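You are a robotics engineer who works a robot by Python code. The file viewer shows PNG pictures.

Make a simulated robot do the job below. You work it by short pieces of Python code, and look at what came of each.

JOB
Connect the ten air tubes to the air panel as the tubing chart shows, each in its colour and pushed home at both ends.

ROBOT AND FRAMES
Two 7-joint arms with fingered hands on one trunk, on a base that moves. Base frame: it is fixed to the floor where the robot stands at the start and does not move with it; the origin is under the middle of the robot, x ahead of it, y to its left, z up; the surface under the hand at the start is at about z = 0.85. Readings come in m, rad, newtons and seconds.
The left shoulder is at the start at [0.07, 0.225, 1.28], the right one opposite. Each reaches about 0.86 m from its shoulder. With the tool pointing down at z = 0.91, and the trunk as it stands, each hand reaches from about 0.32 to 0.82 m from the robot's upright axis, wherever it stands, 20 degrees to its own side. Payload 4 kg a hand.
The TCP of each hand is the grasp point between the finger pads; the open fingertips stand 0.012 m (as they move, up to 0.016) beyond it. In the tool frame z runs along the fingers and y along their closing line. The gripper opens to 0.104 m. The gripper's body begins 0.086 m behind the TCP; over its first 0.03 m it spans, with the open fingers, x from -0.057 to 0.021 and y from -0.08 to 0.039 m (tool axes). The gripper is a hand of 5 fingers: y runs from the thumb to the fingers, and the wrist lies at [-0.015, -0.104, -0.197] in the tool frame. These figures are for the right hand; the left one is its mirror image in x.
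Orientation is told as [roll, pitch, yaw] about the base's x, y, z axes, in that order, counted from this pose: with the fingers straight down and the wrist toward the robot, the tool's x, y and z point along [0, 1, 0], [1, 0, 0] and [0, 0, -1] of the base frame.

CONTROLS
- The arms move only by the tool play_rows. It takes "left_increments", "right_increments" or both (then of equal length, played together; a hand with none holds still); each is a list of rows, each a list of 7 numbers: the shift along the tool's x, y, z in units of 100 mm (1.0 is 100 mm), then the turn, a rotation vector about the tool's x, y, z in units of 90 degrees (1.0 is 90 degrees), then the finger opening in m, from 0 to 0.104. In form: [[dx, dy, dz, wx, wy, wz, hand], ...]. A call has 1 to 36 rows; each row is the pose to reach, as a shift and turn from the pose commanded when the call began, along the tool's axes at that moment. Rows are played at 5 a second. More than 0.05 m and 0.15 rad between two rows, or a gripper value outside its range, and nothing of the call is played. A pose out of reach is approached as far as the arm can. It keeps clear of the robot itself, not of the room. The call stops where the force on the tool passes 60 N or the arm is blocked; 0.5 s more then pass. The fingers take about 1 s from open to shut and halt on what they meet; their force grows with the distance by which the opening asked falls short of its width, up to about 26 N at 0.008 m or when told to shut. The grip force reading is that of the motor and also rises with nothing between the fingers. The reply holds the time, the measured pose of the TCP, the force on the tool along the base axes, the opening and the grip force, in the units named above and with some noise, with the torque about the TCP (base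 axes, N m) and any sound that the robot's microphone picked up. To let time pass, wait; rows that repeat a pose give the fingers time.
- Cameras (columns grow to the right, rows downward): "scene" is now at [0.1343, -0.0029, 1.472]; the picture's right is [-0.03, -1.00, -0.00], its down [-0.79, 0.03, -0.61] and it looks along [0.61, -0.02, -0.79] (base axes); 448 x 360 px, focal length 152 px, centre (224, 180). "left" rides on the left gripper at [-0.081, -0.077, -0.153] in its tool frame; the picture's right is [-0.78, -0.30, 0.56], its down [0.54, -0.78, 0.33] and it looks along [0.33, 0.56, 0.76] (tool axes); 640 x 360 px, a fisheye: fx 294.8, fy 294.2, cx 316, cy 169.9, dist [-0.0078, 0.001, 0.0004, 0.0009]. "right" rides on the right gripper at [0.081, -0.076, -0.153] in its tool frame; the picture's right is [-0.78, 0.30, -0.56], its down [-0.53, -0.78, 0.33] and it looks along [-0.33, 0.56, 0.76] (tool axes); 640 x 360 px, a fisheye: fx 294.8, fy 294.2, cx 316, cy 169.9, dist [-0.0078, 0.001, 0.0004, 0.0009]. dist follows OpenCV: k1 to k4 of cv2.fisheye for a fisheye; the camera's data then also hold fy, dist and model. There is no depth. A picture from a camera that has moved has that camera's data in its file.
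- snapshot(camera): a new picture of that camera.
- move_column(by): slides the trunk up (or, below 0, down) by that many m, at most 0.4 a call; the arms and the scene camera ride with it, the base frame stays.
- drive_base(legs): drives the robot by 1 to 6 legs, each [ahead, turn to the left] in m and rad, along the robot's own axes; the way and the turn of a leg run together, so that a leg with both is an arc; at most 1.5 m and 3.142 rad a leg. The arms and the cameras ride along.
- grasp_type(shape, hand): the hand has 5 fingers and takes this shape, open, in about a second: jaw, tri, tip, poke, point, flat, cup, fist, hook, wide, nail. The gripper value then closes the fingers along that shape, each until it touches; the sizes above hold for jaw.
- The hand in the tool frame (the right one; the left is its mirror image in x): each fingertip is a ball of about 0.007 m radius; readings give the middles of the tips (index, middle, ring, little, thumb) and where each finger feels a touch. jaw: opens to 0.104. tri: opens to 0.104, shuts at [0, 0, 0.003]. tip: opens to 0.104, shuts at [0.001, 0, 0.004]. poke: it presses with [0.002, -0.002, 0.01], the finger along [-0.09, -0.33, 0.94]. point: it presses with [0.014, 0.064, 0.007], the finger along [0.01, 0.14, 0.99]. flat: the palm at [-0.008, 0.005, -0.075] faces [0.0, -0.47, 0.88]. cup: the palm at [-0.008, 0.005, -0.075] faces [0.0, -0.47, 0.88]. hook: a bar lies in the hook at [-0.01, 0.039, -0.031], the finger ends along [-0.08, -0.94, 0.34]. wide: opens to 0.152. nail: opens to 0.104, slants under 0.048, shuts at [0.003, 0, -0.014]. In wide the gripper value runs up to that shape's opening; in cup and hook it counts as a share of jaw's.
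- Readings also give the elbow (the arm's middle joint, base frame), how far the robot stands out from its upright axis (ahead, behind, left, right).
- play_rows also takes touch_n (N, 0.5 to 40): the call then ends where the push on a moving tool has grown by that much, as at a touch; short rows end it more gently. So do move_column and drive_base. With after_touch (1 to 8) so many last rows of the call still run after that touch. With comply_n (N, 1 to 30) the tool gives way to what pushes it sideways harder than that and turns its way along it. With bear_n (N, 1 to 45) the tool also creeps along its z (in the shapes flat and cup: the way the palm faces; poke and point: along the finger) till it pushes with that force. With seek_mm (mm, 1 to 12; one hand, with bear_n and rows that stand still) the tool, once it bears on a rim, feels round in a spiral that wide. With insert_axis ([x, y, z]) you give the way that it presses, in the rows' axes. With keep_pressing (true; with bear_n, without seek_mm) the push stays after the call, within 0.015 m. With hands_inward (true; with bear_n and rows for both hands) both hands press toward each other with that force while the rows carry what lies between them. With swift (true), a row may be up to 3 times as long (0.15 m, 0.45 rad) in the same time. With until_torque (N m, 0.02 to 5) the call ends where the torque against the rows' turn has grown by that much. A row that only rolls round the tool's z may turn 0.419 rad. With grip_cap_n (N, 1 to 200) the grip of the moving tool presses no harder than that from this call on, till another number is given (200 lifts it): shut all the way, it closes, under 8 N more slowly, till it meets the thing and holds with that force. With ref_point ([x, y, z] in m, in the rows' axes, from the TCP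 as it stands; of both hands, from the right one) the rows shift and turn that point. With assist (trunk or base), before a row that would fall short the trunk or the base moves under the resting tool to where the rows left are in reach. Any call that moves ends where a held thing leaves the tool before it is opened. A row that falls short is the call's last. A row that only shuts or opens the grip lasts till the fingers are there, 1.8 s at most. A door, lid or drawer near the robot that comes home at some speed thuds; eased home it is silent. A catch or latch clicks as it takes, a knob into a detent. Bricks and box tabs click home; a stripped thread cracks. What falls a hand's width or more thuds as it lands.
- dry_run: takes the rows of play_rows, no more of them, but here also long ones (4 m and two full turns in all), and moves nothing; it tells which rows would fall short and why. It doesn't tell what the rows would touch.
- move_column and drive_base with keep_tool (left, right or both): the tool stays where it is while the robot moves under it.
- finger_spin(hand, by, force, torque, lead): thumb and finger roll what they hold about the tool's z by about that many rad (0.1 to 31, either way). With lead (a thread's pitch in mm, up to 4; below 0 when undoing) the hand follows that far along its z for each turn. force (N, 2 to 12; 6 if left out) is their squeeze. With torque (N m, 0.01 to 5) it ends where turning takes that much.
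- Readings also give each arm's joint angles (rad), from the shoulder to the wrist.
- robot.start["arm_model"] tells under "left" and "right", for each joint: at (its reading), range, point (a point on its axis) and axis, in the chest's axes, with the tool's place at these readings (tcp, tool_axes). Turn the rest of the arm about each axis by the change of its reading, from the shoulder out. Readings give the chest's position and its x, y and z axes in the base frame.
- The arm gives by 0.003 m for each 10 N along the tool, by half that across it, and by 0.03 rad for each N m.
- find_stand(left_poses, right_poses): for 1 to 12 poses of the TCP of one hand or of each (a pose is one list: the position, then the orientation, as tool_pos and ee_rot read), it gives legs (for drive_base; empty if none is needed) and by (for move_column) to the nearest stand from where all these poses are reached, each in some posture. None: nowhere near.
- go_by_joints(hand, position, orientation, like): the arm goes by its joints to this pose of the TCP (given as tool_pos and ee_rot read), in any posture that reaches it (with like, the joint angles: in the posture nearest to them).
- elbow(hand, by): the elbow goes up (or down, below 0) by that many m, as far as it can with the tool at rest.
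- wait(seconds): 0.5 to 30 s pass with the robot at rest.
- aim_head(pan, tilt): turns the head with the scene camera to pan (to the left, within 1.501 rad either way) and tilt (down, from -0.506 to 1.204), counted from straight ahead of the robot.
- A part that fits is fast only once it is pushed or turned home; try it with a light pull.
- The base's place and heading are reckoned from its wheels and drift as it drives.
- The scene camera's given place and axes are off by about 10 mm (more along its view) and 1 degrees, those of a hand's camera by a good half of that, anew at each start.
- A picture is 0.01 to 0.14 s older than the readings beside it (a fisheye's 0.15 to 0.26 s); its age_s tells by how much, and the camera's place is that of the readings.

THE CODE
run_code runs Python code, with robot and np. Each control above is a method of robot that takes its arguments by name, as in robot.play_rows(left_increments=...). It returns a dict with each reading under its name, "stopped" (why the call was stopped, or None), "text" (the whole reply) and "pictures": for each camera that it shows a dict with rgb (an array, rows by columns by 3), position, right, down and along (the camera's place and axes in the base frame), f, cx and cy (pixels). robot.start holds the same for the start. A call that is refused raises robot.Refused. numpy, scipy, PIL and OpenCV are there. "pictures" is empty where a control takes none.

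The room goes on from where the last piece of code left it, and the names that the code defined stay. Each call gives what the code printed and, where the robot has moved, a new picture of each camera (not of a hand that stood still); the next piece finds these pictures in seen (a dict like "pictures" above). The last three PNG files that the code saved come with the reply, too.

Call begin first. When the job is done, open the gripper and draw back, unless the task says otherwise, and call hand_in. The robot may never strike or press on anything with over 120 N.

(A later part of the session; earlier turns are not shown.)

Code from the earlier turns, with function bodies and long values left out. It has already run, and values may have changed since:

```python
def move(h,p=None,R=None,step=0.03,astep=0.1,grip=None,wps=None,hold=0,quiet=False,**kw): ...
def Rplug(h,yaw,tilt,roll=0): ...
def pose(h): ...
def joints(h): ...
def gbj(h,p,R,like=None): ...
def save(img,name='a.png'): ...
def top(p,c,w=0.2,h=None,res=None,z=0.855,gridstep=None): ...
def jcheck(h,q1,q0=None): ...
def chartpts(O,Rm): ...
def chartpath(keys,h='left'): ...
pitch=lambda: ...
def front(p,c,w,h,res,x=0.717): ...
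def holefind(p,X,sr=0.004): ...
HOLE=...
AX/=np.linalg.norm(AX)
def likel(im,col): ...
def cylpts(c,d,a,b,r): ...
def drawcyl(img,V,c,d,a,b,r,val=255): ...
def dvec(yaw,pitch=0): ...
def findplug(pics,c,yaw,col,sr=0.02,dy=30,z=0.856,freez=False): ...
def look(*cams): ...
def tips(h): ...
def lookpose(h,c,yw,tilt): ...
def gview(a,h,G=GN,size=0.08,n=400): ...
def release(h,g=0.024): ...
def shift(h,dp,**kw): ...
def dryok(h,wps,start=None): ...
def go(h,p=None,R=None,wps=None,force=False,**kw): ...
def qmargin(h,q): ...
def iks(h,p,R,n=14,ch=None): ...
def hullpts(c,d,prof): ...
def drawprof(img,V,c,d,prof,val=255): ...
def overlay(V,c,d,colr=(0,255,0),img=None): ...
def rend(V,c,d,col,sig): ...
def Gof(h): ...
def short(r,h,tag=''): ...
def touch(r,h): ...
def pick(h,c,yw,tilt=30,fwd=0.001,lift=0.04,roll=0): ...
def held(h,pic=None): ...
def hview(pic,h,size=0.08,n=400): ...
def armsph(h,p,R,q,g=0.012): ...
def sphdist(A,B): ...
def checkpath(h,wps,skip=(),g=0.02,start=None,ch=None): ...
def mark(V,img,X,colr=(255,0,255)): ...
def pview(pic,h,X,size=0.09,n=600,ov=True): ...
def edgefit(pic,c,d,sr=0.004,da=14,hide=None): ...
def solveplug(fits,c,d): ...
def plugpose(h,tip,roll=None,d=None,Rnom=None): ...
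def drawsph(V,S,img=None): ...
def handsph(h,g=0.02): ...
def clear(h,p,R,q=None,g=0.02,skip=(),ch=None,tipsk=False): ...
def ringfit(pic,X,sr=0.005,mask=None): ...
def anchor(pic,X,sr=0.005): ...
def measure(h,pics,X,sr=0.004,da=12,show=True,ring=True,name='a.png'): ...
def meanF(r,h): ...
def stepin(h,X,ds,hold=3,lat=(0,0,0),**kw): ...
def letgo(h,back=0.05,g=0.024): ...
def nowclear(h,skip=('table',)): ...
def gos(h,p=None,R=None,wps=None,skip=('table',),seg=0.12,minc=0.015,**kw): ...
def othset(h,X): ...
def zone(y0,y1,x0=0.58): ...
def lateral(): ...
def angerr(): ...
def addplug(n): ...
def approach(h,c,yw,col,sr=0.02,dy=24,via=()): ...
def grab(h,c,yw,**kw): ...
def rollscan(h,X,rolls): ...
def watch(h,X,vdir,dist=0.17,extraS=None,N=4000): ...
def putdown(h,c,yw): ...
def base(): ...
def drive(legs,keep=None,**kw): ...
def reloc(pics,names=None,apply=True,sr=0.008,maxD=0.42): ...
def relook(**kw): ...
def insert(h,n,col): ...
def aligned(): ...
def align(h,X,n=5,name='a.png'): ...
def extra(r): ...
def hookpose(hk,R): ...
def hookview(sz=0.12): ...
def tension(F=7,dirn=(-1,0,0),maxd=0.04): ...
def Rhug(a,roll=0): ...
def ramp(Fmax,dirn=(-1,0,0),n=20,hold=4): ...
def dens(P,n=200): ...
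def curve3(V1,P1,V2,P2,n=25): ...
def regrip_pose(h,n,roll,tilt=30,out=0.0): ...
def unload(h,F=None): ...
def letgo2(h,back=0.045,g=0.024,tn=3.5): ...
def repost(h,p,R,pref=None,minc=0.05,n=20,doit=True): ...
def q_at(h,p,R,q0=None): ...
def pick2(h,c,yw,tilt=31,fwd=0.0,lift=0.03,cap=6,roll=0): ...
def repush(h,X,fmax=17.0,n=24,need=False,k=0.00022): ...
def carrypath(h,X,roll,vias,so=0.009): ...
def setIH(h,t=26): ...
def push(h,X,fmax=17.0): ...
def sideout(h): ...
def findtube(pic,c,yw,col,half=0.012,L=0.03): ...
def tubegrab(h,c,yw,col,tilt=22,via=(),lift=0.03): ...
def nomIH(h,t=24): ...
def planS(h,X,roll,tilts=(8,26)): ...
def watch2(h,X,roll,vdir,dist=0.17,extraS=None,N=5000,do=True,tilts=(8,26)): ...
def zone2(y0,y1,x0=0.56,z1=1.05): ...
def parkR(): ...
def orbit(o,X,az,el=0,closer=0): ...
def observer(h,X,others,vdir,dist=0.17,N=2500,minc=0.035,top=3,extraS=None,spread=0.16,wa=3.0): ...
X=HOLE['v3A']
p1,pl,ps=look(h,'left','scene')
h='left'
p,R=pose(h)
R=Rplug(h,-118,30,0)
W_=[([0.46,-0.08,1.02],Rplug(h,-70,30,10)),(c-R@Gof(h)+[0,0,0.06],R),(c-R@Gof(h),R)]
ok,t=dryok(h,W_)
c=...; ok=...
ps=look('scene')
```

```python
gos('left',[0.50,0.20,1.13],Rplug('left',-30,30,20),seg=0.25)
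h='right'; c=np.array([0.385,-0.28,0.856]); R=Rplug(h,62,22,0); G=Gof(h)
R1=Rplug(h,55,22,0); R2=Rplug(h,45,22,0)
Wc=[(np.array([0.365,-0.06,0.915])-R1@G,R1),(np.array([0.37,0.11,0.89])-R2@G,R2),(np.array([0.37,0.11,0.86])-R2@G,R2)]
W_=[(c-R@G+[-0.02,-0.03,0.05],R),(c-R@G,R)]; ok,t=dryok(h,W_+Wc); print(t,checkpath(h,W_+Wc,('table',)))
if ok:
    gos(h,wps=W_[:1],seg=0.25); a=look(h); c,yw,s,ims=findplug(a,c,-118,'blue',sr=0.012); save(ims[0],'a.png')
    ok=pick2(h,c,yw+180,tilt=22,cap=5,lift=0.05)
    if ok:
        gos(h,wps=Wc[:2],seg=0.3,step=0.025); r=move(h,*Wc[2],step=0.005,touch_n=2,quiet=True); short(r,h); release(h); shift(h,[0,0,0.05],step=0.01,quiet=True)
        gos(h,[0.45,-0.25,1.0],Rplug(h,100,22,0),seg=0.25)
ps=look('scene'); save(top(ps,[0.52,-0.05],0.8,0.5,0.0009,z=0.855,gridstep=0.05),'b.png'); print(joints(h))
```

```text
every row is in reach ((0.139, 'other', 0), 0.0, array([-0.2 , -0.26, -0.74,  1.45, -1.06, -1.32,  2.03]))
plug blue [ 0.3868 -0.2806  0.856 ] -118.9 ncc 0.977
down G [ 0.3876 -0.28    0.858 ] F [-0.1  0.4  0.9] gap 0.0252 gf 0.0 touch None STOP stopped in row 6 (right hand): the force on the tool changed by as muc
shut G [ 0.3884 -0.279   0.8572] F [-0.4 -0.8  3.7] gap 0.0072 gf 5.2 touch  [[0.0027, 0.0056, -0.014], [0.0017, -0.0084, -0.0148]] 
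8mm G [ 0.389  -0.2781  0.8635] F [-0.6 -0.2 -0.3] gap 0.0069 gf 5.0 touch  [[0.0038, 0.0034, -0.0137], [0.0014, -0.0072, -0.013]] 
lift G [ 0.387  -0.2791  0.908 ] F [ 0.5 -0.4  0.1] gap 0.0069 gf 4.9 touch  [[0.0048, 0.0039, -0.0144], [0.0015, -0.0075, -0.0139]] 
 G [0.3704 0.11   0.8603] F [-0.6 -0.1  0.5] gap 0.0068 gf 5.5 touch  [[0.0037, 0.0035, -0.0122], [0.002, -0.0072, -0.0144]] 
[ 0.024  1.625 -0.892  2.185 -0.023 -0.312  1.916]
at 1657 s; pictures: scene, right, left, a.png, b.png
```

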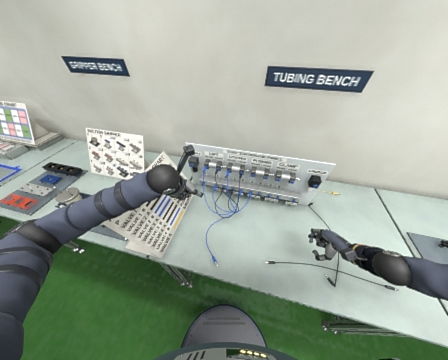

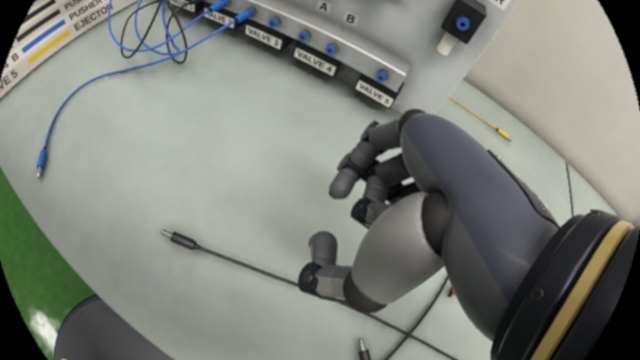

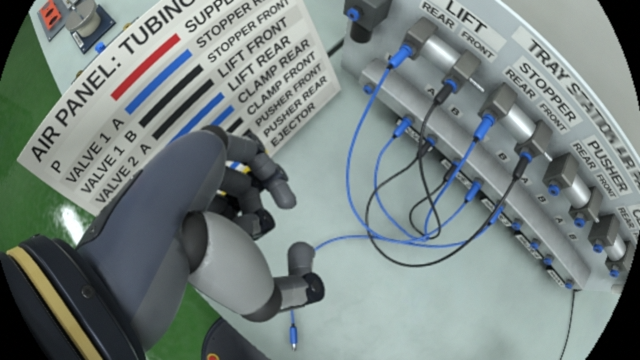

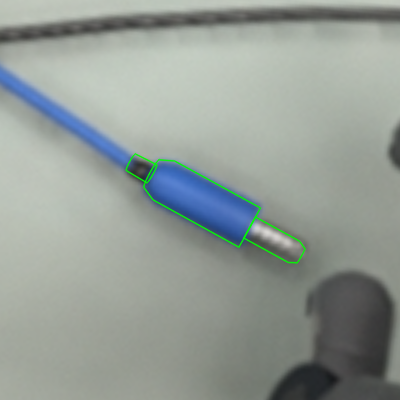

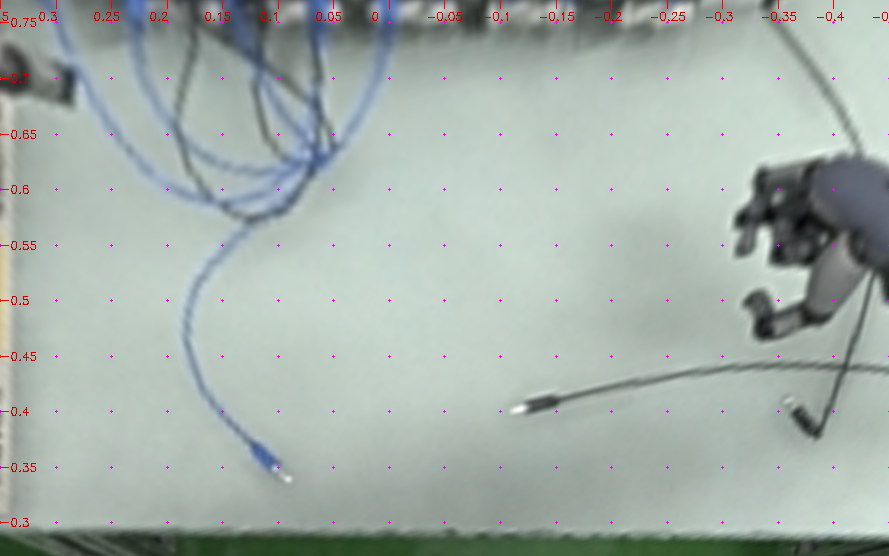

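```python
tubegrab(h,[0.685,-0.398],32,'black',via=[([0.56,-0.38,1.0],Rplug(h,60,25,0))],lift=0.03)
G=Gof(h); W_=[]
for g_,yw_ in (([0.63,-0.33,0.89],50),([0.60,-0.21,0.89],72),([0.575,-0.29,0.875],72),([0.57,-0.305,0.863],72)):
    R_=Rplug(h,yw_,22,0); W_.append((np.array(g_)-R_@G,R_))
r=gos(h,wps=W_,step=0.012,astep=0.06); release(h); shift(h,[-0.01,-0.02,0.07],step=0.012,quiet=True)
p1=look(h); save(top(p1,[0.56,-0.28],0.45,0.42,0.0006,z=0.855,gridstep=0.05),'a.png'); print(joints(h))
```

```text
tube [ 0.6856 -0.399   0.853 ] 32.0 shift 0.0012
down G [ 0.6847 -0.3999  0.8572] F [0.2 0.7 1.7] gap 0.02 gf 0.2 touch  [-, [-0.0014, -0.0207, -0.0081]] STOP stopped in row 5 (right hand): the force on the tool changed by as muc
shut G [ 0.6863 -0.4003  0.8572] F [0.1 0.  3.3] gap 0.0 gf 4.6 touch  [[-0.0013, 0.0057, -0.0076], [-0.0019, -0.0062, -0.0079]] 
8mm G [ 0.6857 -0.3986  0.8639] F [-0.1 -1.3 -0.2] gap 0.0 gf 2.6 touch None 
lift G [ 0.6865 -0.3999  0.8879] F [0.  0.5 0. ] gap 0.0 gf 2.0 touch None 
[ 0.166  1.335 -0.918  1.773  0.138 -0.463  1.957]
at 1682 s; pictures: scene, right, b.png, a.png
```

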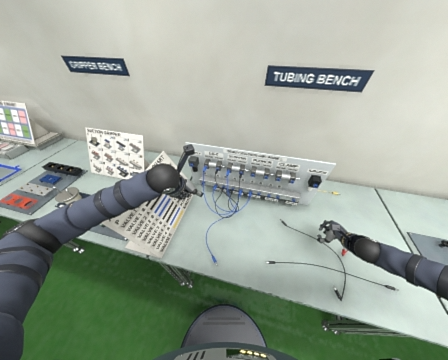

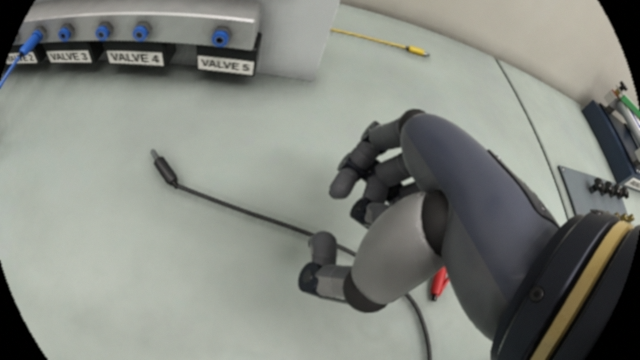

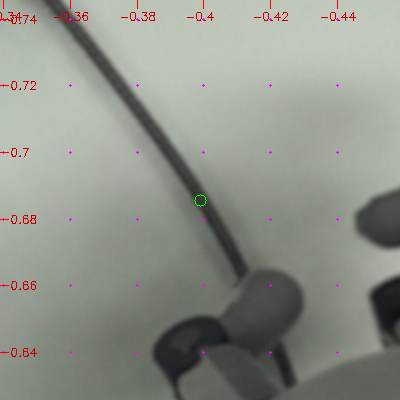

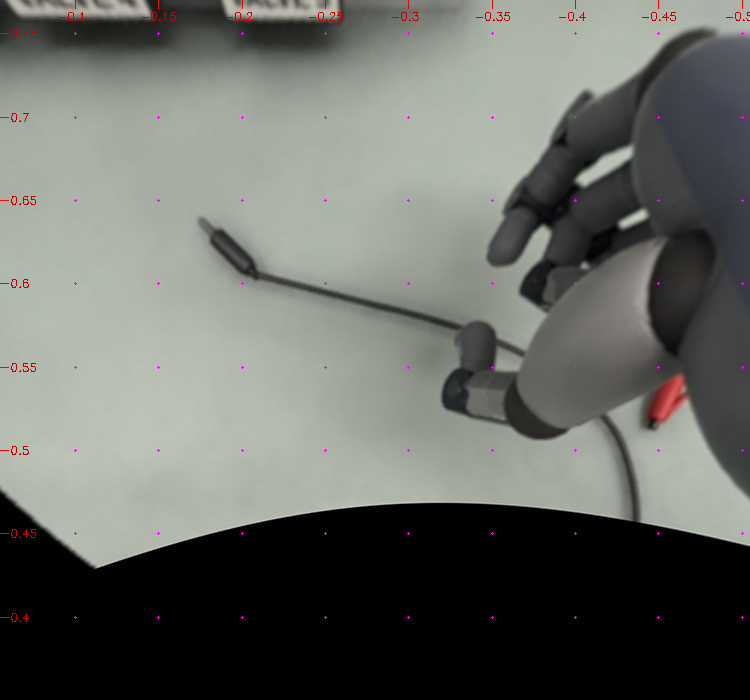

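```python
def lower(n,c,yw,col,vias,roll=93,vdir=[-0.42,0.25,0.87],zy=0.03,sr=0.012):
    global X
    h='right'; X=HOLE[n]
    c,yw=approach(h,c,yw,col,sr=sr); nomIH(h,30)
    W_=carrypath(h,X,roll,vias)+[plugpose(h,X+0.022*AX,roll)]; ok,t=dryok(h,W_); cp=checkpath(h,W_[:-1],('table',),g=0.006); print(t,cp)
    if not ok or cp[0][0]<0.015: return
    if not pick2(h,c,yw,tilt=32,cap=5): return
    setIH(h,28); W_=carrypath(h,X,roll,vias,so=0.012)
    r=gos(h,wps=W_[:-2],step=0.03,astep=0.14,seg=0.3); short(r,h)
    if r['stopped']: return
    r=move(h,wps=W_[-2:],step=0.008,touch_n=3,quiet=True); short(r,h)
    if r['stopped']: return
    if watch2(h,X,roll,vdir,0.19,extraS=zone2(zy,0.25,0.54),tilts=(20,32),N=8000):
        measure(h,look(h,'left'),X,sr=0.005,da=15)
lower('v3B',[0.62,-0.193],44,'black',[([0.625,-0.14,0.93],25,50),([0.635,-0.085,0.94],5,90)])
```

```text
plug black [ 0.6168 -0.1961  0.856 ] 47.6 ncc 0.825
right t 1685.0 pos [ 0.5902 -0.2219  0.8901] rpy [ 29.7  -0.1 -45.7] F [-0.3  0.6  0.7] gap 0.0246 gf 0.1 q [ 0.2   0.89 -0.85  1.74 -0.11 -1.03  2.29] stop None 
every row is in reach ((0.033, 'c_v3B', 1), 0.0, array([ 0.32,  0.31, -0.21,  1.14,  1.24, -0.83,  1.99]))
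down G [ 0.6164 -0.197   0.8572] F [0.2 0.4 0.5] gap 0.0247 gf 0.1 touch None STOP stopped in row 6 (right hand): the force on the tool changed by as muc
shut G [ 0.6167 -0.1955  0.8575] F [ 0.1 -0.5  2.7] gap 0.0056 gf 5.0 touch  [[0.0022, 0.0064, -0.0117], [0.0015, -0.0092, -0.0117]] 
8mm G [ 0.6169 -0.1945  0.8635] F [ 0.1 -0.3  0.5] gap 0.005 gf 3.8 touch  [[0.0029, 0.0041, -0.0128], [0.0029, -0.0074, -0.014]] 
lift G [ 0.6155 -0.1954  0.8881] F [ 0.4  0.  -0.1] gap 0.0053 gf 2.6 touch  [[0.003, 0.0042, -0.013], [0.0022, -0.0068, -0.0137]] 
 G [ 0.608  -0.0908  0.9373] F [0.7 0.1 0.9] gap 0.0046 gf 3.0 touch  [[0.0036, 0.004, -0.0127], [0.0031, -0.0077, -0.014]] 
 G [ 0.6771 -0.0461  0.9288] F [ 0.2 -0.5 -0.3] gap 0.0046 gf 2.7 touch  [[0.0022, 0.003, -0.0126], [0.0033, -0.0071, -0.0146]] 
obs 1.6 [ 0.5458 -0.0626  0.9852] [-0.4   0.27  0.87] 0.244 [ 0.82 -0.17 -1.04  1.14  0.71 -1.61  2.75] 0.029
obs 1.75 [ 0.569  -0.0558  1.0125] [-0.42  0.26  0.87] 0.289 [ 0.69 -0.14 -0.96  1.35  0.4  -1.55  2.75] 0.045
obs 1.76 [ 0.5341 -0.0339  1.0108] [-0.43  0.22  0.88] 0.293 [ 0.81 -0.   -1.11  1.44  0.63 -1.6   2.53] 0.068
ring [(0.93, array([-0. , -0.5, -1.2])), (0.95, array([2.5, 1.2, 0.8]))]
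fits [(0.49, (-1.1, 1.4, 3.9)), (0.56, (-0.3, -0.3, -4.5))]
tip-hole mm: along -13.6  y 1.0 z 3.6 | plug yaw -2.5 pitch 5.5 | err 0.32 IH (array([ 0.0001, -0.002 , -0.0112]), array([ 0.8981, -0.0995,  0.4284]))
at 1710 s; pictures: scene, right, left, a.png
```

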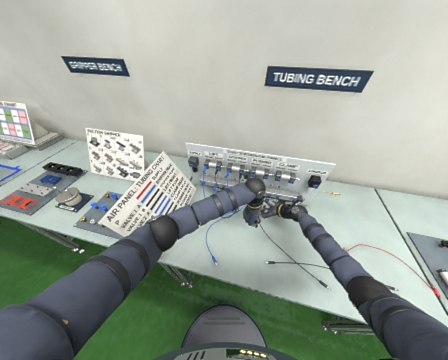

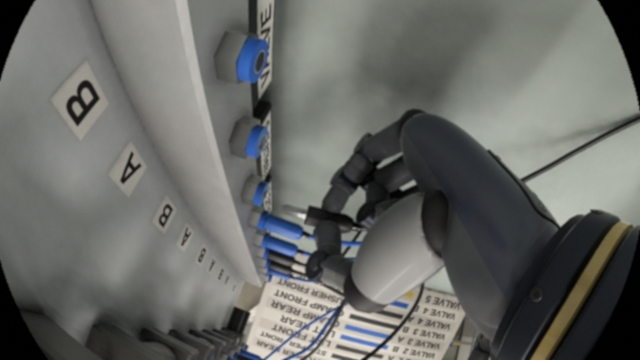

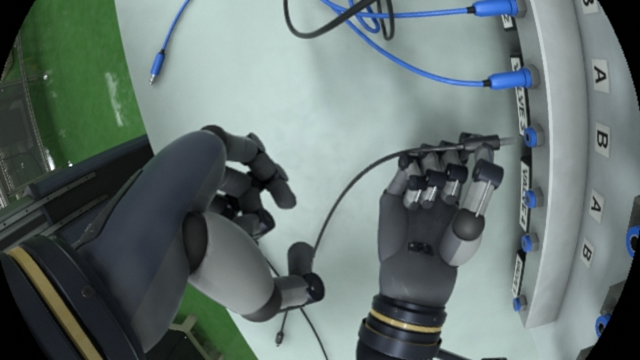

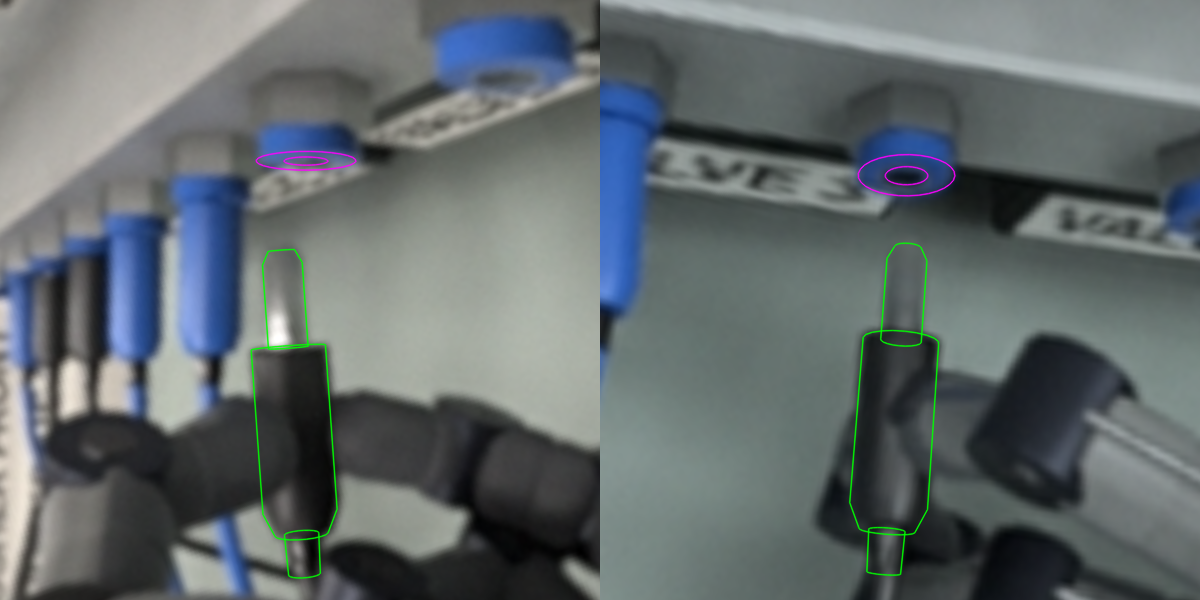

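```python
if insert(h,'v3B','black') and sideout(h):
    gos(h,wps=[([0.58,-0.25,1.0],Rplug(h,40,28,50)),([0.48,-0.45,1.05],Rplug(h,85,20,5))],seg=0.25)
    p1=look(h); save(np.hstack([top(p1,[0.52,-0.22],0.7,0.5,0.0008,z=0.855,gridstep=0.05)]),'a.png'); print(joints(h))
```

```text
ring [(0.89, array([-0.8, -0.2, -0.7])), (0.96, array([2.5, 1.6, 0.6]))]
fits [(0.52, (0.1, 0.1, -0.9)), (0.47, (1.0, 0.4, 0.3))]
tip-hole mm: along -6.5  y -0.8 z -0.4 | plug yaw -0.3 pitch -0.9 | err 0.28 IH (array([ 0.0002, -0.0023, -0.0107]), array([ 0.9009, -0.0825,  0.4262]))
ring [(0.88, array([ 0.3, -0.6, -1.4])), (0.95, array([2.5, 1.5, 0.7]))]
fits [(0.51, (-0.5, -0.4, 0.3)), (0.45, (-0.4, -1.4, 0.0))]
tip-hole mm: along -5.1  y -0.7 z -0.1 | plug yaw -1.3 pitch -0.4 | err 0.09 IH (array([ 0.0005, -0.0024, -0.012 ]), array([ 0.9061, -0.0932,  0.4126]))
-0.3:-0.0 -0.8:-0.1 2.4:0.4 3.1:1.5 3.8:2.6 5.1:3.9 in  [[0.0015, 0.0031, -0.0097], [0.0028, -0.0073, -0.0111]]
2.3:2.6(0.2) 3.4:3.3(1.2) 3.6:4.6(1.9) 3.3:6.2(1.1) 3.8:7.9(1.0) 5.8:8.1(1.1) 5.9:9.1(1.3) 7.4:11.0(0.4) 10.3:10.8(0.4) 10.7:9.3(1.1)[heard: snap] 10.7:10.1(0.3) 10.6:12.6(0.7) 10.9:14.9(1.7) 13.7:17.8(2.0) F [-17.8  -1.3   1.4] gf 26.0 None  [[0.0032, 0.0042, -0.009], [0.0023, -0.0061, -0.0101]]
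HOME v3B
[-1.427   0.0463 -0.05  ]
letgo G [ 0.6801 -0.0937  0.9293] F [0.7 0.2 0.5] gap 0.0256 gf 0.0 touch None 
 G [ 0.6406 -0.1343  0.9605] F [ 0.3 -0.2 -0.3] gap 0.0256 gf 0.0 touch None 
[ 0.731  1.904 -1.491  1.861  2.271 -0.209 -0.183]
at 1755 s; pictures: scene, right, b.png, a.png
```

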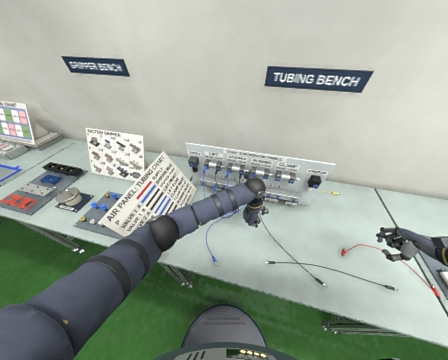

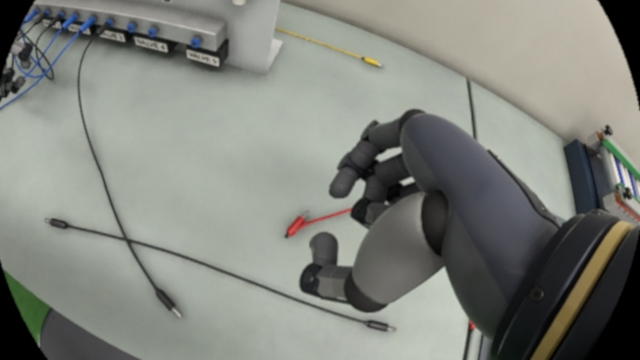

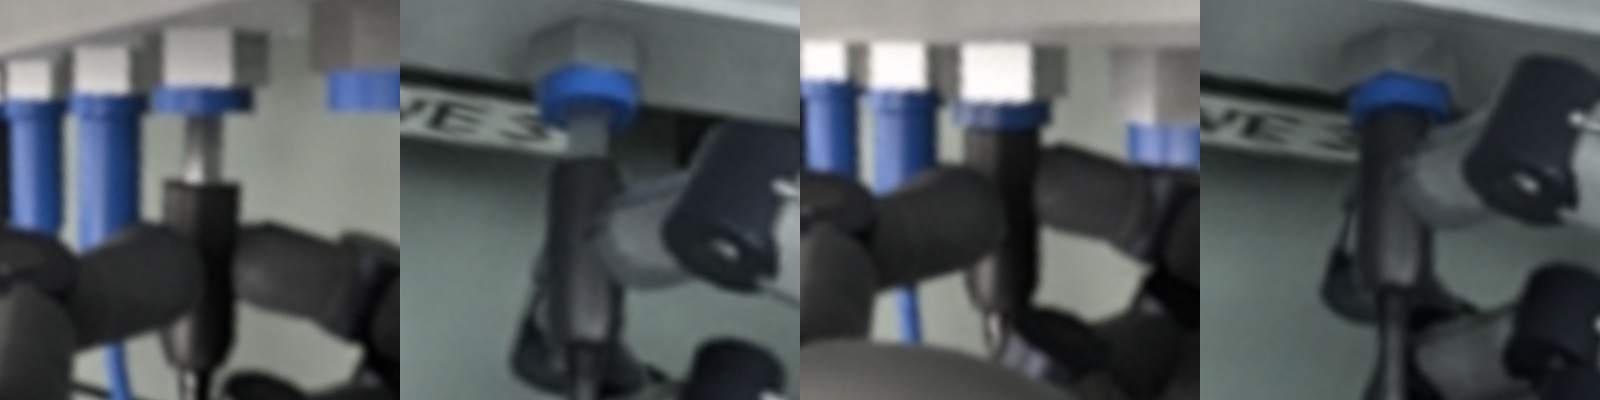

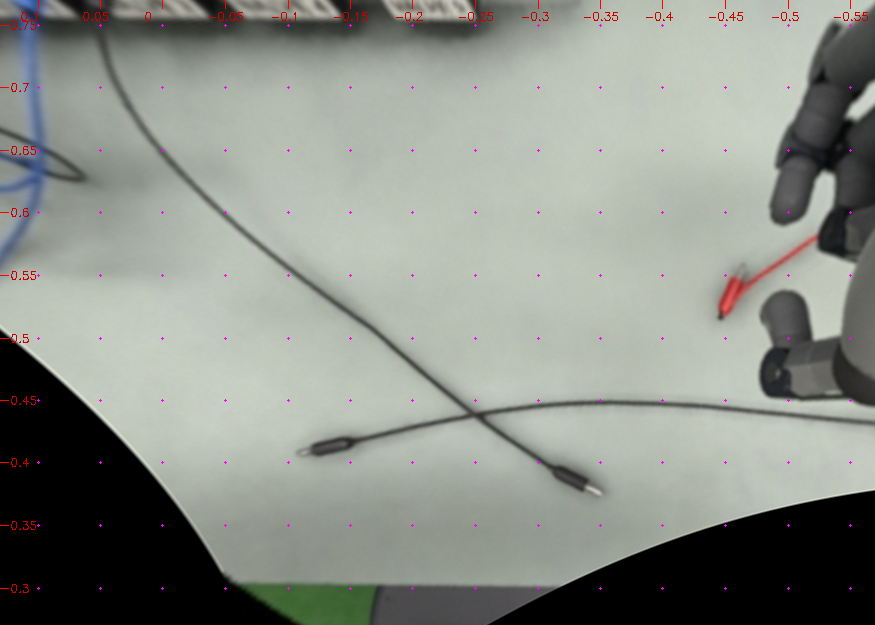

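```python
def relay(c,yw,col,tgt,tyaw,mid=None):
    h='right'; c=np.array([c[0],c[1],0.856]); R=Rplug(h,yw+180,22,0); G=Gof(h)
    R1=Rplug(h,(yw+tyaw)/2+180,22,0); R2=Rplug(h,tyaw+180,22,0); mid=[(c[0]+tgt[0])/2-0.015,(c[1]+tgt[1])/2,0.915] if mid is None else mid
    Wc=[(np.array(mid)-R1@G,R1),(np.array([tgt[0],tgt[1],0.89])-R2@G,R2),(np.array([tgt[0],tgt[1],0.86])-R2@G,R2)]
    W_=[(c-R@G+0.035*dvec(np.radians(yw))+[0,0,0.05],R),(c-R@G,R)]; ok,t=dryok(h,W_+Wc); cp=checkpath(h,W_+Wc,('table',)); print(t,cp)
    if not ok or cp[0][0]<0.02: return False
    gos(h,wps=W_[:1],seg=0.25); a=look(h); c,yw,s,ims=findplug(a,c,yw,col,sr=0.012); save(ims[0],'a.png')
    if s<0.75 or not pick2(h,c,yw+180,tilt=22,cap=5,lift=0.05): return False
    gos(h,wps=Wc[:2],seg=0.3,step=0.025); r=move(h,*Wc[2],step=0.005,touch_n=2,quiet=True); short(r,h); release(h); shift(h,[0,0,0.05],step=0.01,quiet=True); return True
p,R=pose('left'); gos('left',wps=[(p+[-0.04,0,0.06],R),([0.50,0.20,1.13],Rplug('left',-30,30,20))],seg=0.25)
if relay([0.39,-0.325],-122,'black',[0.365,0.0],-140): gos(h,[0.42,-0.20,0.95],Rplug(h,100,28,0),seg=0.25)
ps=look('scene'); save(top(ps,[0.52,-0.05],0.8,0.5,0.0009,z=0.855,gridstep=0.05),'b.png'); print(joints(h))
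```

```text
every row is in reach ((0.179, 'other', 0), 0.0, array([-0.25,  0.05, -0.78,  1.72,  2.26,  1.43, -1.04]))
plug black [ 0.386  -0.3265  0.856 ] -120.5 ncc 0.859
down G [ 0.3863 -0.3271  0.858 ] F [0.1 1.  1.1] gap 0.0256 gf 0.0 touch  [-, [-0.002, -0.0225, -0.0081]] STOP stopped in row 6 (right hand): the force on the tool changed by as muc
shut G [ 0.3866 -0.327   0.8578] F [-0.3 -0.3  3.4] gap 0.0062 gf 5.5 touch  [[0.0029, 0.0038, -0.0123], [0.0016, -0.0081, -0.0134]] 
8mm G [ 0.386  -0.3257  0.8639] F [ 0.3  0.4 -0.4] gap 0.0055 gf 5.3 touch  [[0.0034, 0.0037, -0.013], [0.002, -0.0071, -0.013]] 
lift G [ 0.3873 -0.3277  0.9089] F [-0.3  0.5  0.2] gap 0.0054 gf 5.0 touch  [[0.0032, 0.0034, -0.0127], [0.0017, -0.0067, -0.0129]] 
 G [ 0.3652 -0.0005  0.8599] F [ 0.8  0.4 -0.2] gap 0.0054 gf 4.4 touch  [[0.0039, 0.004, -0.0124], [0.0004, -0.0072, -0.0127]] 
ik warn 0.0152 [ 0.21  1.43 -1.2   2.13  2.78  0.35 -0.97]
[ 0.058  1.426 -1.035  2.135  2.845  0.354 -1.045]
at 1784 s; pictures: scene, right, left, a.png, b.png
```

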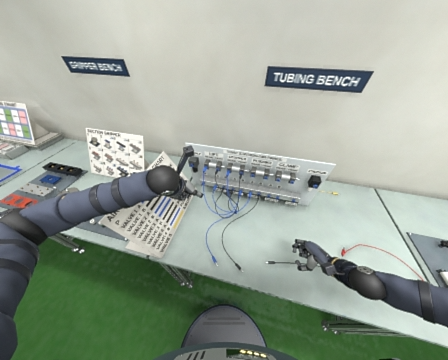

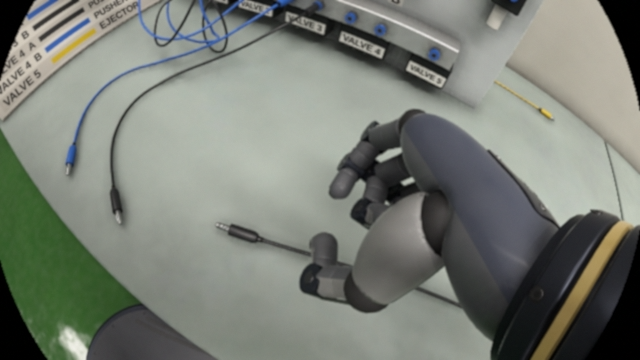

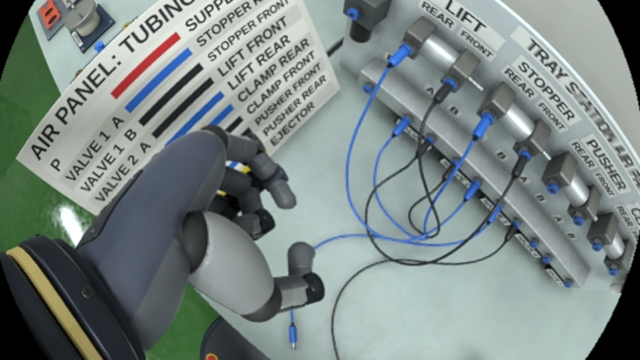

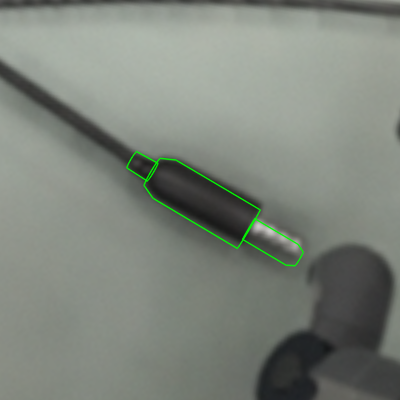

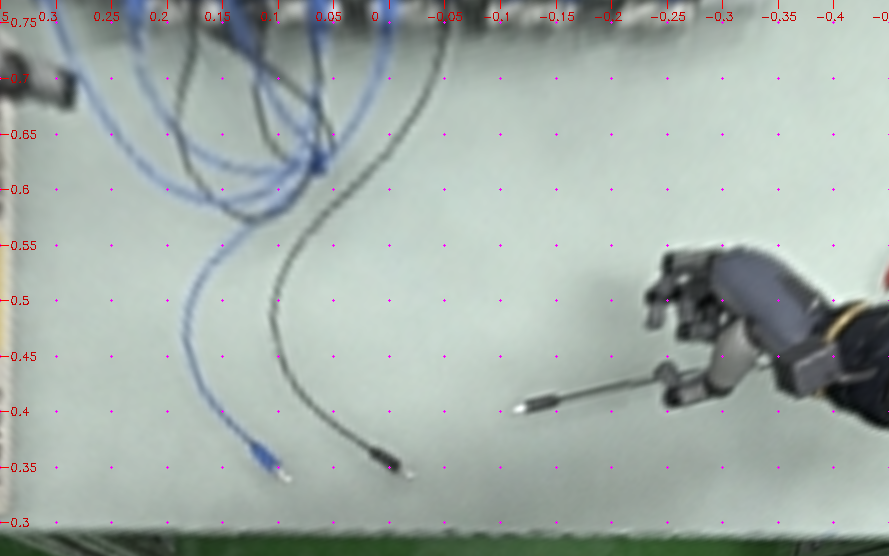

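```python
gos(h,[0.45,-0.24,1.0],None)
repost(h,np.array([0.45,-0.22,1.0]),Rplug(h,80,28,0),pref=[0.0,1.2,-0.9,2.1,-0.3,-0.8,2.0],n=30); print(joints(h))
```

```text
Traceback (most recent call last):
  File "code216", line 2, in <module>
    gos(h,[0.45,-0.24,1.0],None)
    ~~~^^^^^^^^^^^^^^^^^^^^^^^^^
  File "code71", line 5, in gos
    if not ok: raise Exception(t)
               ^^^^^^^^^^^^^^^^^^
Exception: right hand would fall short: row 2 (row 2: joint 5 at its end (1 is at the shoulder); short by 0.022 m and 0.0 rad; another posture of the arm reaches the last pose; with assist the robot looks for a place from which the rows are in reach)
at 1784 s; pictures: scene
```

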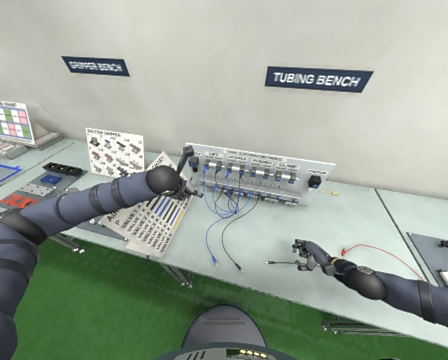

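```python
repost(h,np.array([0.45,-0.22,1.03]),Rplug(h,85,28,0),pref=[0.0,1.2,-0.9,2.1,-0.3,-0.8,2.0],n=30,minc=0.04); print(joints(h))
```

```text
no posture
[ 0.058  1.426 -1.035  2.135  2.845  0.354 -1.045]
at 1784 s; pictures: none, as the robot has not moved
```

```python
for pq,Rq in (([0.42,-0.20,1.05],Rplug(h,80,28,0)),([0.45,-0.15,1.08],Rplug(h,80,28,0)),([0.42,-0.25,1.08],Rplug(h,100,28,0)),([0.48,-0.2,1.08],Rplug(h,70,20,0))):
    print(pq,dryok(h,[(pq,Rq)]))
for q in iks(h,np.array([0.45,-0.22,1.06]),Rplug(h,95,28,0),n=20)[:12]: print(q.round(2),jcheck(h,q))
```

```text
[0.42, -0.2, 1.05] (False, 'right hand would fall short: row 2, 3 (row 2: joint 5 at its end (1 is at the shoulder); short by 0.01 m and 0.035 rad; another posture of the arm reaches the last pose; with assist the robot looks for a place from which the rows are in reach)')
[0.45, -0.15, 1.08] (False, 'right hand would fall short: row 2, 3, 4 (row 2: joint 3, 5 at its end (1 is at the shoulder); short by 0.007 m and 0.017 rad; the last pose is in reach with the trunk moved by 0.05 m; with assist the robot looks for a place from which the rows are in reach)')
[0.42, -0.25, 1.08] (True, 'every row is in reach')
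[0.48, -0.2, 1.08] (False, 'right hand would fall short: row 2, 3, 4 (row 2: joint 3, 5 at its end (1 is at the shoulder); short by 0.026 m and 0.087 rad; another posture of the arm reaches the last pose; with assist the robot looks for a place from which the rows are in reach)')
[ 0.89  1.7  -1.6   2.33  0.32 -0.36  1.73] ((0.105, 'table', 0), array([ 0.3954, -0.22  ,  0.951 ]), array([ 0.45  , -0.1488,  1.06  ]))
[ 0.89  1.7  -1.6   2.33  0.32 -0.36  1.73] ((0.105, 'table', 0), array([ 0.3954, -0.22  ,  0.951 ]), array([ 0.45  , -0.1488,  1.06  ]))
[ 0.55  1.7  -1.28  2.33  0.22 -0.35  1.86] ((0.105, 'table', 0), array([ 0.3924, -0.22  ,  0.951 ]), array([ 0.45  , -0.1505,  1.06  ]))
[ 0.42  1.71 -1.16  2.33  0.17 -0.35  1.91] ((0.105, 'table', 0), array([ 0.3913, -0.22  ,  0.951 ]), array([ 0.45  , -0.1519,  1.06  ]))
[ 0.41  1.71 -1.15  2.33  0.17 -0.35  1.92] ((0.105, 'table', 0), array([ 0.3911, -0.22  ,  0.951 ]), array([ 0.45 , -0.152,  1.06 ]))
[ 0.39  1.71 -1.14  2.33  0.16 -0.35  1.92] ((0.105, 'table', 0), array([ 0.391, -0.22 ,  0.951]), array([ 0.45  , -0.1522,  1.06  ]))
[ 0.38  1.71 -1.13  2.33  0.16 -0.35  1.93] ((0.105, 'table', 0), array([ 0.391, -0.22 ,  0.951]), array([ 0.45  , -0.1523,  1.06  ]))
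[ 0.35  1.71 -1.1   2.33  0.14 -0.34  1.95] ((0.105, 'table', 0), array([ 0.3906, -0.22  ,  0.951 ]), array([ 0.45  , -0.1528,  1.06  ]))
[ 0.34  1.71 -1.1   2.33  0.14 -0.34  1.95] ((0.105, 'table', 0), array([ 0.3906, -0.22  ,  0.951 ]), array([ 0.45  , -0.1528,  1.06  ]))
[-0.56  2.01 -0.41  2.33  2.49  0.46 -0.19] ((0.105, 'table', 0), array([ 0.4189, -0.2556,  0.951 ]), array([ 0.4524, -0.1977,  1.06  ]))
[-0.72  0.96  0.38  2.33 -2.2   0.8  -2.4 ] ((0.105, 'table', 0), array([ 0.3676, -0.22  ,  0.951 ]), array([ 0.515 , -0.0691,  1.2388]))
[-0.78  2.3  -0.38  2.33 -0.9  -0.69 -2.9 ] ((0.105, 'table', 0), array([ 0.398 , -0.3263,  0.951 ]), array([ 0.458 , -0.1977,  1.06  ]))
at 1784 s; pictures: scene
```

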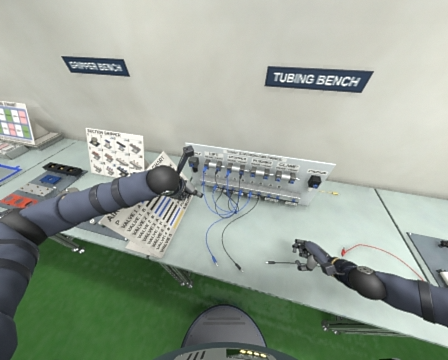

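```python
gbj(h,np.array([0.45,-0.22,1.06]),Rplug(h,95,28,0),[0.35,1.71,-1.1,2.33,0.14,-0.34,1.95])
lower('v4A',[0.411,-0.137],103,'black',[([0.47,-0.13,0.92],70,15),([0.56,-0.15,0.95],30,55),([0.635,-0.135,0.94],5,90)],zy=0.02)
```

```text
right t 1787.6 pos [ 0.4496 -0.2193  1.0608] rpy [28.1 -0.1  5.2] F [ 0.2 -0.6 -0.7] gap 0.0246 gf 0.1 q [ 0.46  1.7  -1.21  2.32  0.16 -0.35  1.91] stop None 
plug black [ 0.4115 -0.1391  0.856 ] 102.4 ncc 0.904
right t 1791.0 pos [ 0.4199 -0.1764  0.8927] rpy [29.9  0.2 12.7] F [-0.3 -1.5 -0.4] gap 0.0246 gf 0.1 q [ 0.13  1.24 -1.14  1.92 -0.44 -0.26  2.14] stop None 
every row is in reach ((0.033, 'c_v4A', 1), 0.0, array([ 0.34,  0.53, -0.43,  1.12,  1.58, -0.72,  1.91]))
down G [ 0.412  -0.14    0.8582] F [-0.9  0.1  1.2] gap 0.0247 gf 0.0 touch  [-, [-0.0022, -0.0225, -0.0076]] STOP stopped in row 5 (right hand): the force on the tool changed by as muc
shut G [ 0.4112 -0.1392  0.858 ] F [-0.2 -1.   3.2] gap 0.0063 gf 4.9 touch  [[0.0032, 0.0037, -0.0134], [0.001, -0.009, -0.0135]] 
8mm G [ 0.4117 -0.137   0.865 ] F [-0.  -0.6 -0.4] gap 0.006 gf 5.5 touch  [[0.0027, 0.0036, -0.013], [0.001, -0.0069, -0.0129]] 
lift G [ 0.4123 -0.1403  0.8882] F [ 0.2 -1.4  0.1] gap 0.006 gf 5.0 touch  [[0.003, 0.0046, -0.0128], [0.0025, -0.0068, -0.0129]] 
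 G [ 0.6045 -0.1399  0.9382] F [-0.1 -1.1 -0.3] gap 0.0062 gf 4.8 touch  [[0.0033, 0.0042, -0.0131], [0.0021, -0.0068, -0.0121]] 
 G [ 0.6769 -0.1012  0.9268] F [ 0.9  0.8 -0.6] gap 0.0054 gf 5.2 touch  [[0.0025, 0.0034, -0.01], [0.002, -0.0072, -0.0122]] 
obs 1.66 [ 0.5069 -0.0697  0.973 ] [-0.48  0.22  0.85] 0.25 [ 0.93 -0.16 -1.32  1.16  0.82 -1.62  2.53] 0.076
obs 1.73 [ 0.5485 -0.1019  0.96  ] [-0.39  0.37  0.84] 0.22 [ 0.87 -0.19 -1.19  0.98  0.87 -1.35  2.51] 0.026
obs 1.74 [ 0.5156 -0.0786  1.0038] [-0.44  0.26  0.86] 0.284 [ 0.9  -0.14 -1.23  1.27  0.76 -1.64  2.73] 0.078
ring [(0.93, array([ 1.5, -0.1,  0.4])), (0.95, array([0.4, 0.3, 0.1]))]
fits [(0.48, (0.1, 2.5, 6.6)), (0.49, (1.5, 0.3, -1.5))]
tip-hole mm: along -9.5  y 1.1 z 3.0 | plug yaw 0.4 pitch 7.2 | err 0.22 IH (array([ 0.0014, -0.0026, -0.0106]), array([ 0.8714, -0.1268,  0.474 ]))
at 1817 s; pictures: scene, right, left, a.png
```

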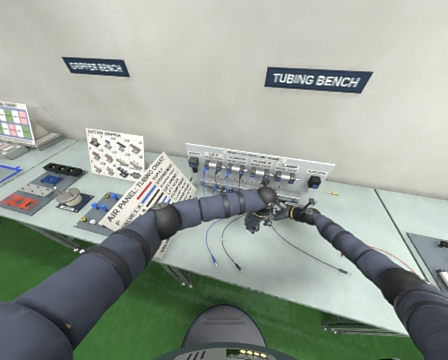

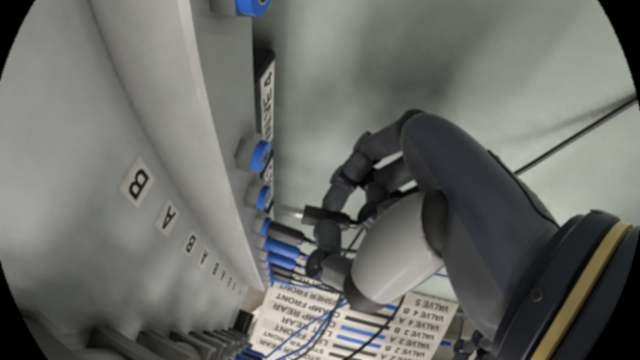

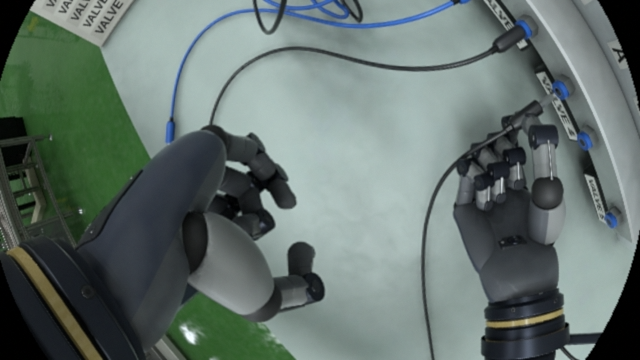

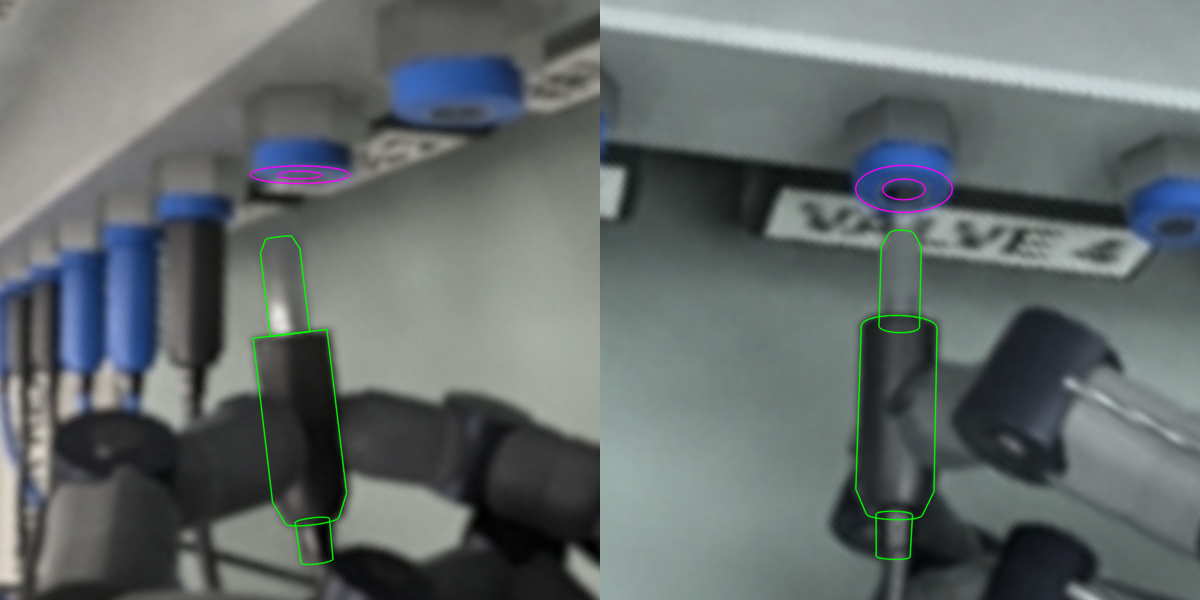

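```python
if insert(h,'v4A','black') and sideout(h):
    gos(h,wps=[([0.58,-0.28,1.0],Rplug(h,40,28,50)),([0.52,-0.38,1.03],Rplug(h,65,22,10))],seg=0.25)
    p1=look(h); save(np.hstack([top(p1,[0.52,-0.32],0.7,0.5,0.0008,z=0.855,gridstep=0.05)]),'a.png'); print(joints(h))
```

```text
ring [(0.92, array([ 0.1, -0.1, -0.3])), (0.95, array([0.4, 0.8, 0. ]))]
fits [(0.51, (0.6, -1.6, 0.0)), (0.46, (0.1, -0.7, -0.9))]
tip-hole mm: along -5.9  y -0.4 z -0.7 | plug yaw 1.1 pitch -0.4 | err 0.15 IH (array([ 0.0027, -0.0015, -0.0114]), array([ 0.8662, -0.1192,  0.4853]))
0.7:-0.0 -0.2:0.3 2.3:0.4 1.9:1.6 4.8:2.2 in  [[0.0026, 0.0038, -0.0101], [0.0038, -0.0071, -0.0109]]
0.2:3.6(1.0) 0.6:4.4(1.1) 3.6:2.5(1.0) 3.9:4.1(0.4) 4.7:5.5(1.5) 5.7:7.1(0.6) 5.8:8.1(0.3) 7.0:9.3(0.5) 8.3:9.3(0.6) 8.9:10.9(0.7) 12.1:8.9(0.9)[heard: snap] 11.9:9.4(0.3) 12.1:12.1(0.9) 13.0:14.0(1.0) 13.2:15.6(0.4) 13.4:17.1(1.2) F [-17.1  -0.9   0.5] gf 26.1 None  [[0.0023, 0.0049, -0.0086], [0.0042, -0.0062, -0.0077]]
HOME v4A
[-1.1613 -0.3548 -4.31  ]
letgo G [ 0.6761 -0.1477  0.9322] F [-0.1  0.2 -0.2] gap 0.0253 gf 0.1 touch None 
 G [ 0.6365 -0.1863  0.9624] F [-0.6  0.1  0.2] gap 0.0253 gf 0.1 touch None 
[ 0.361  1.751 -1.073  1.986  0.768 -0.401  1.733]
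at 1861 s; pictures: scene, right, b.png, a.png
```

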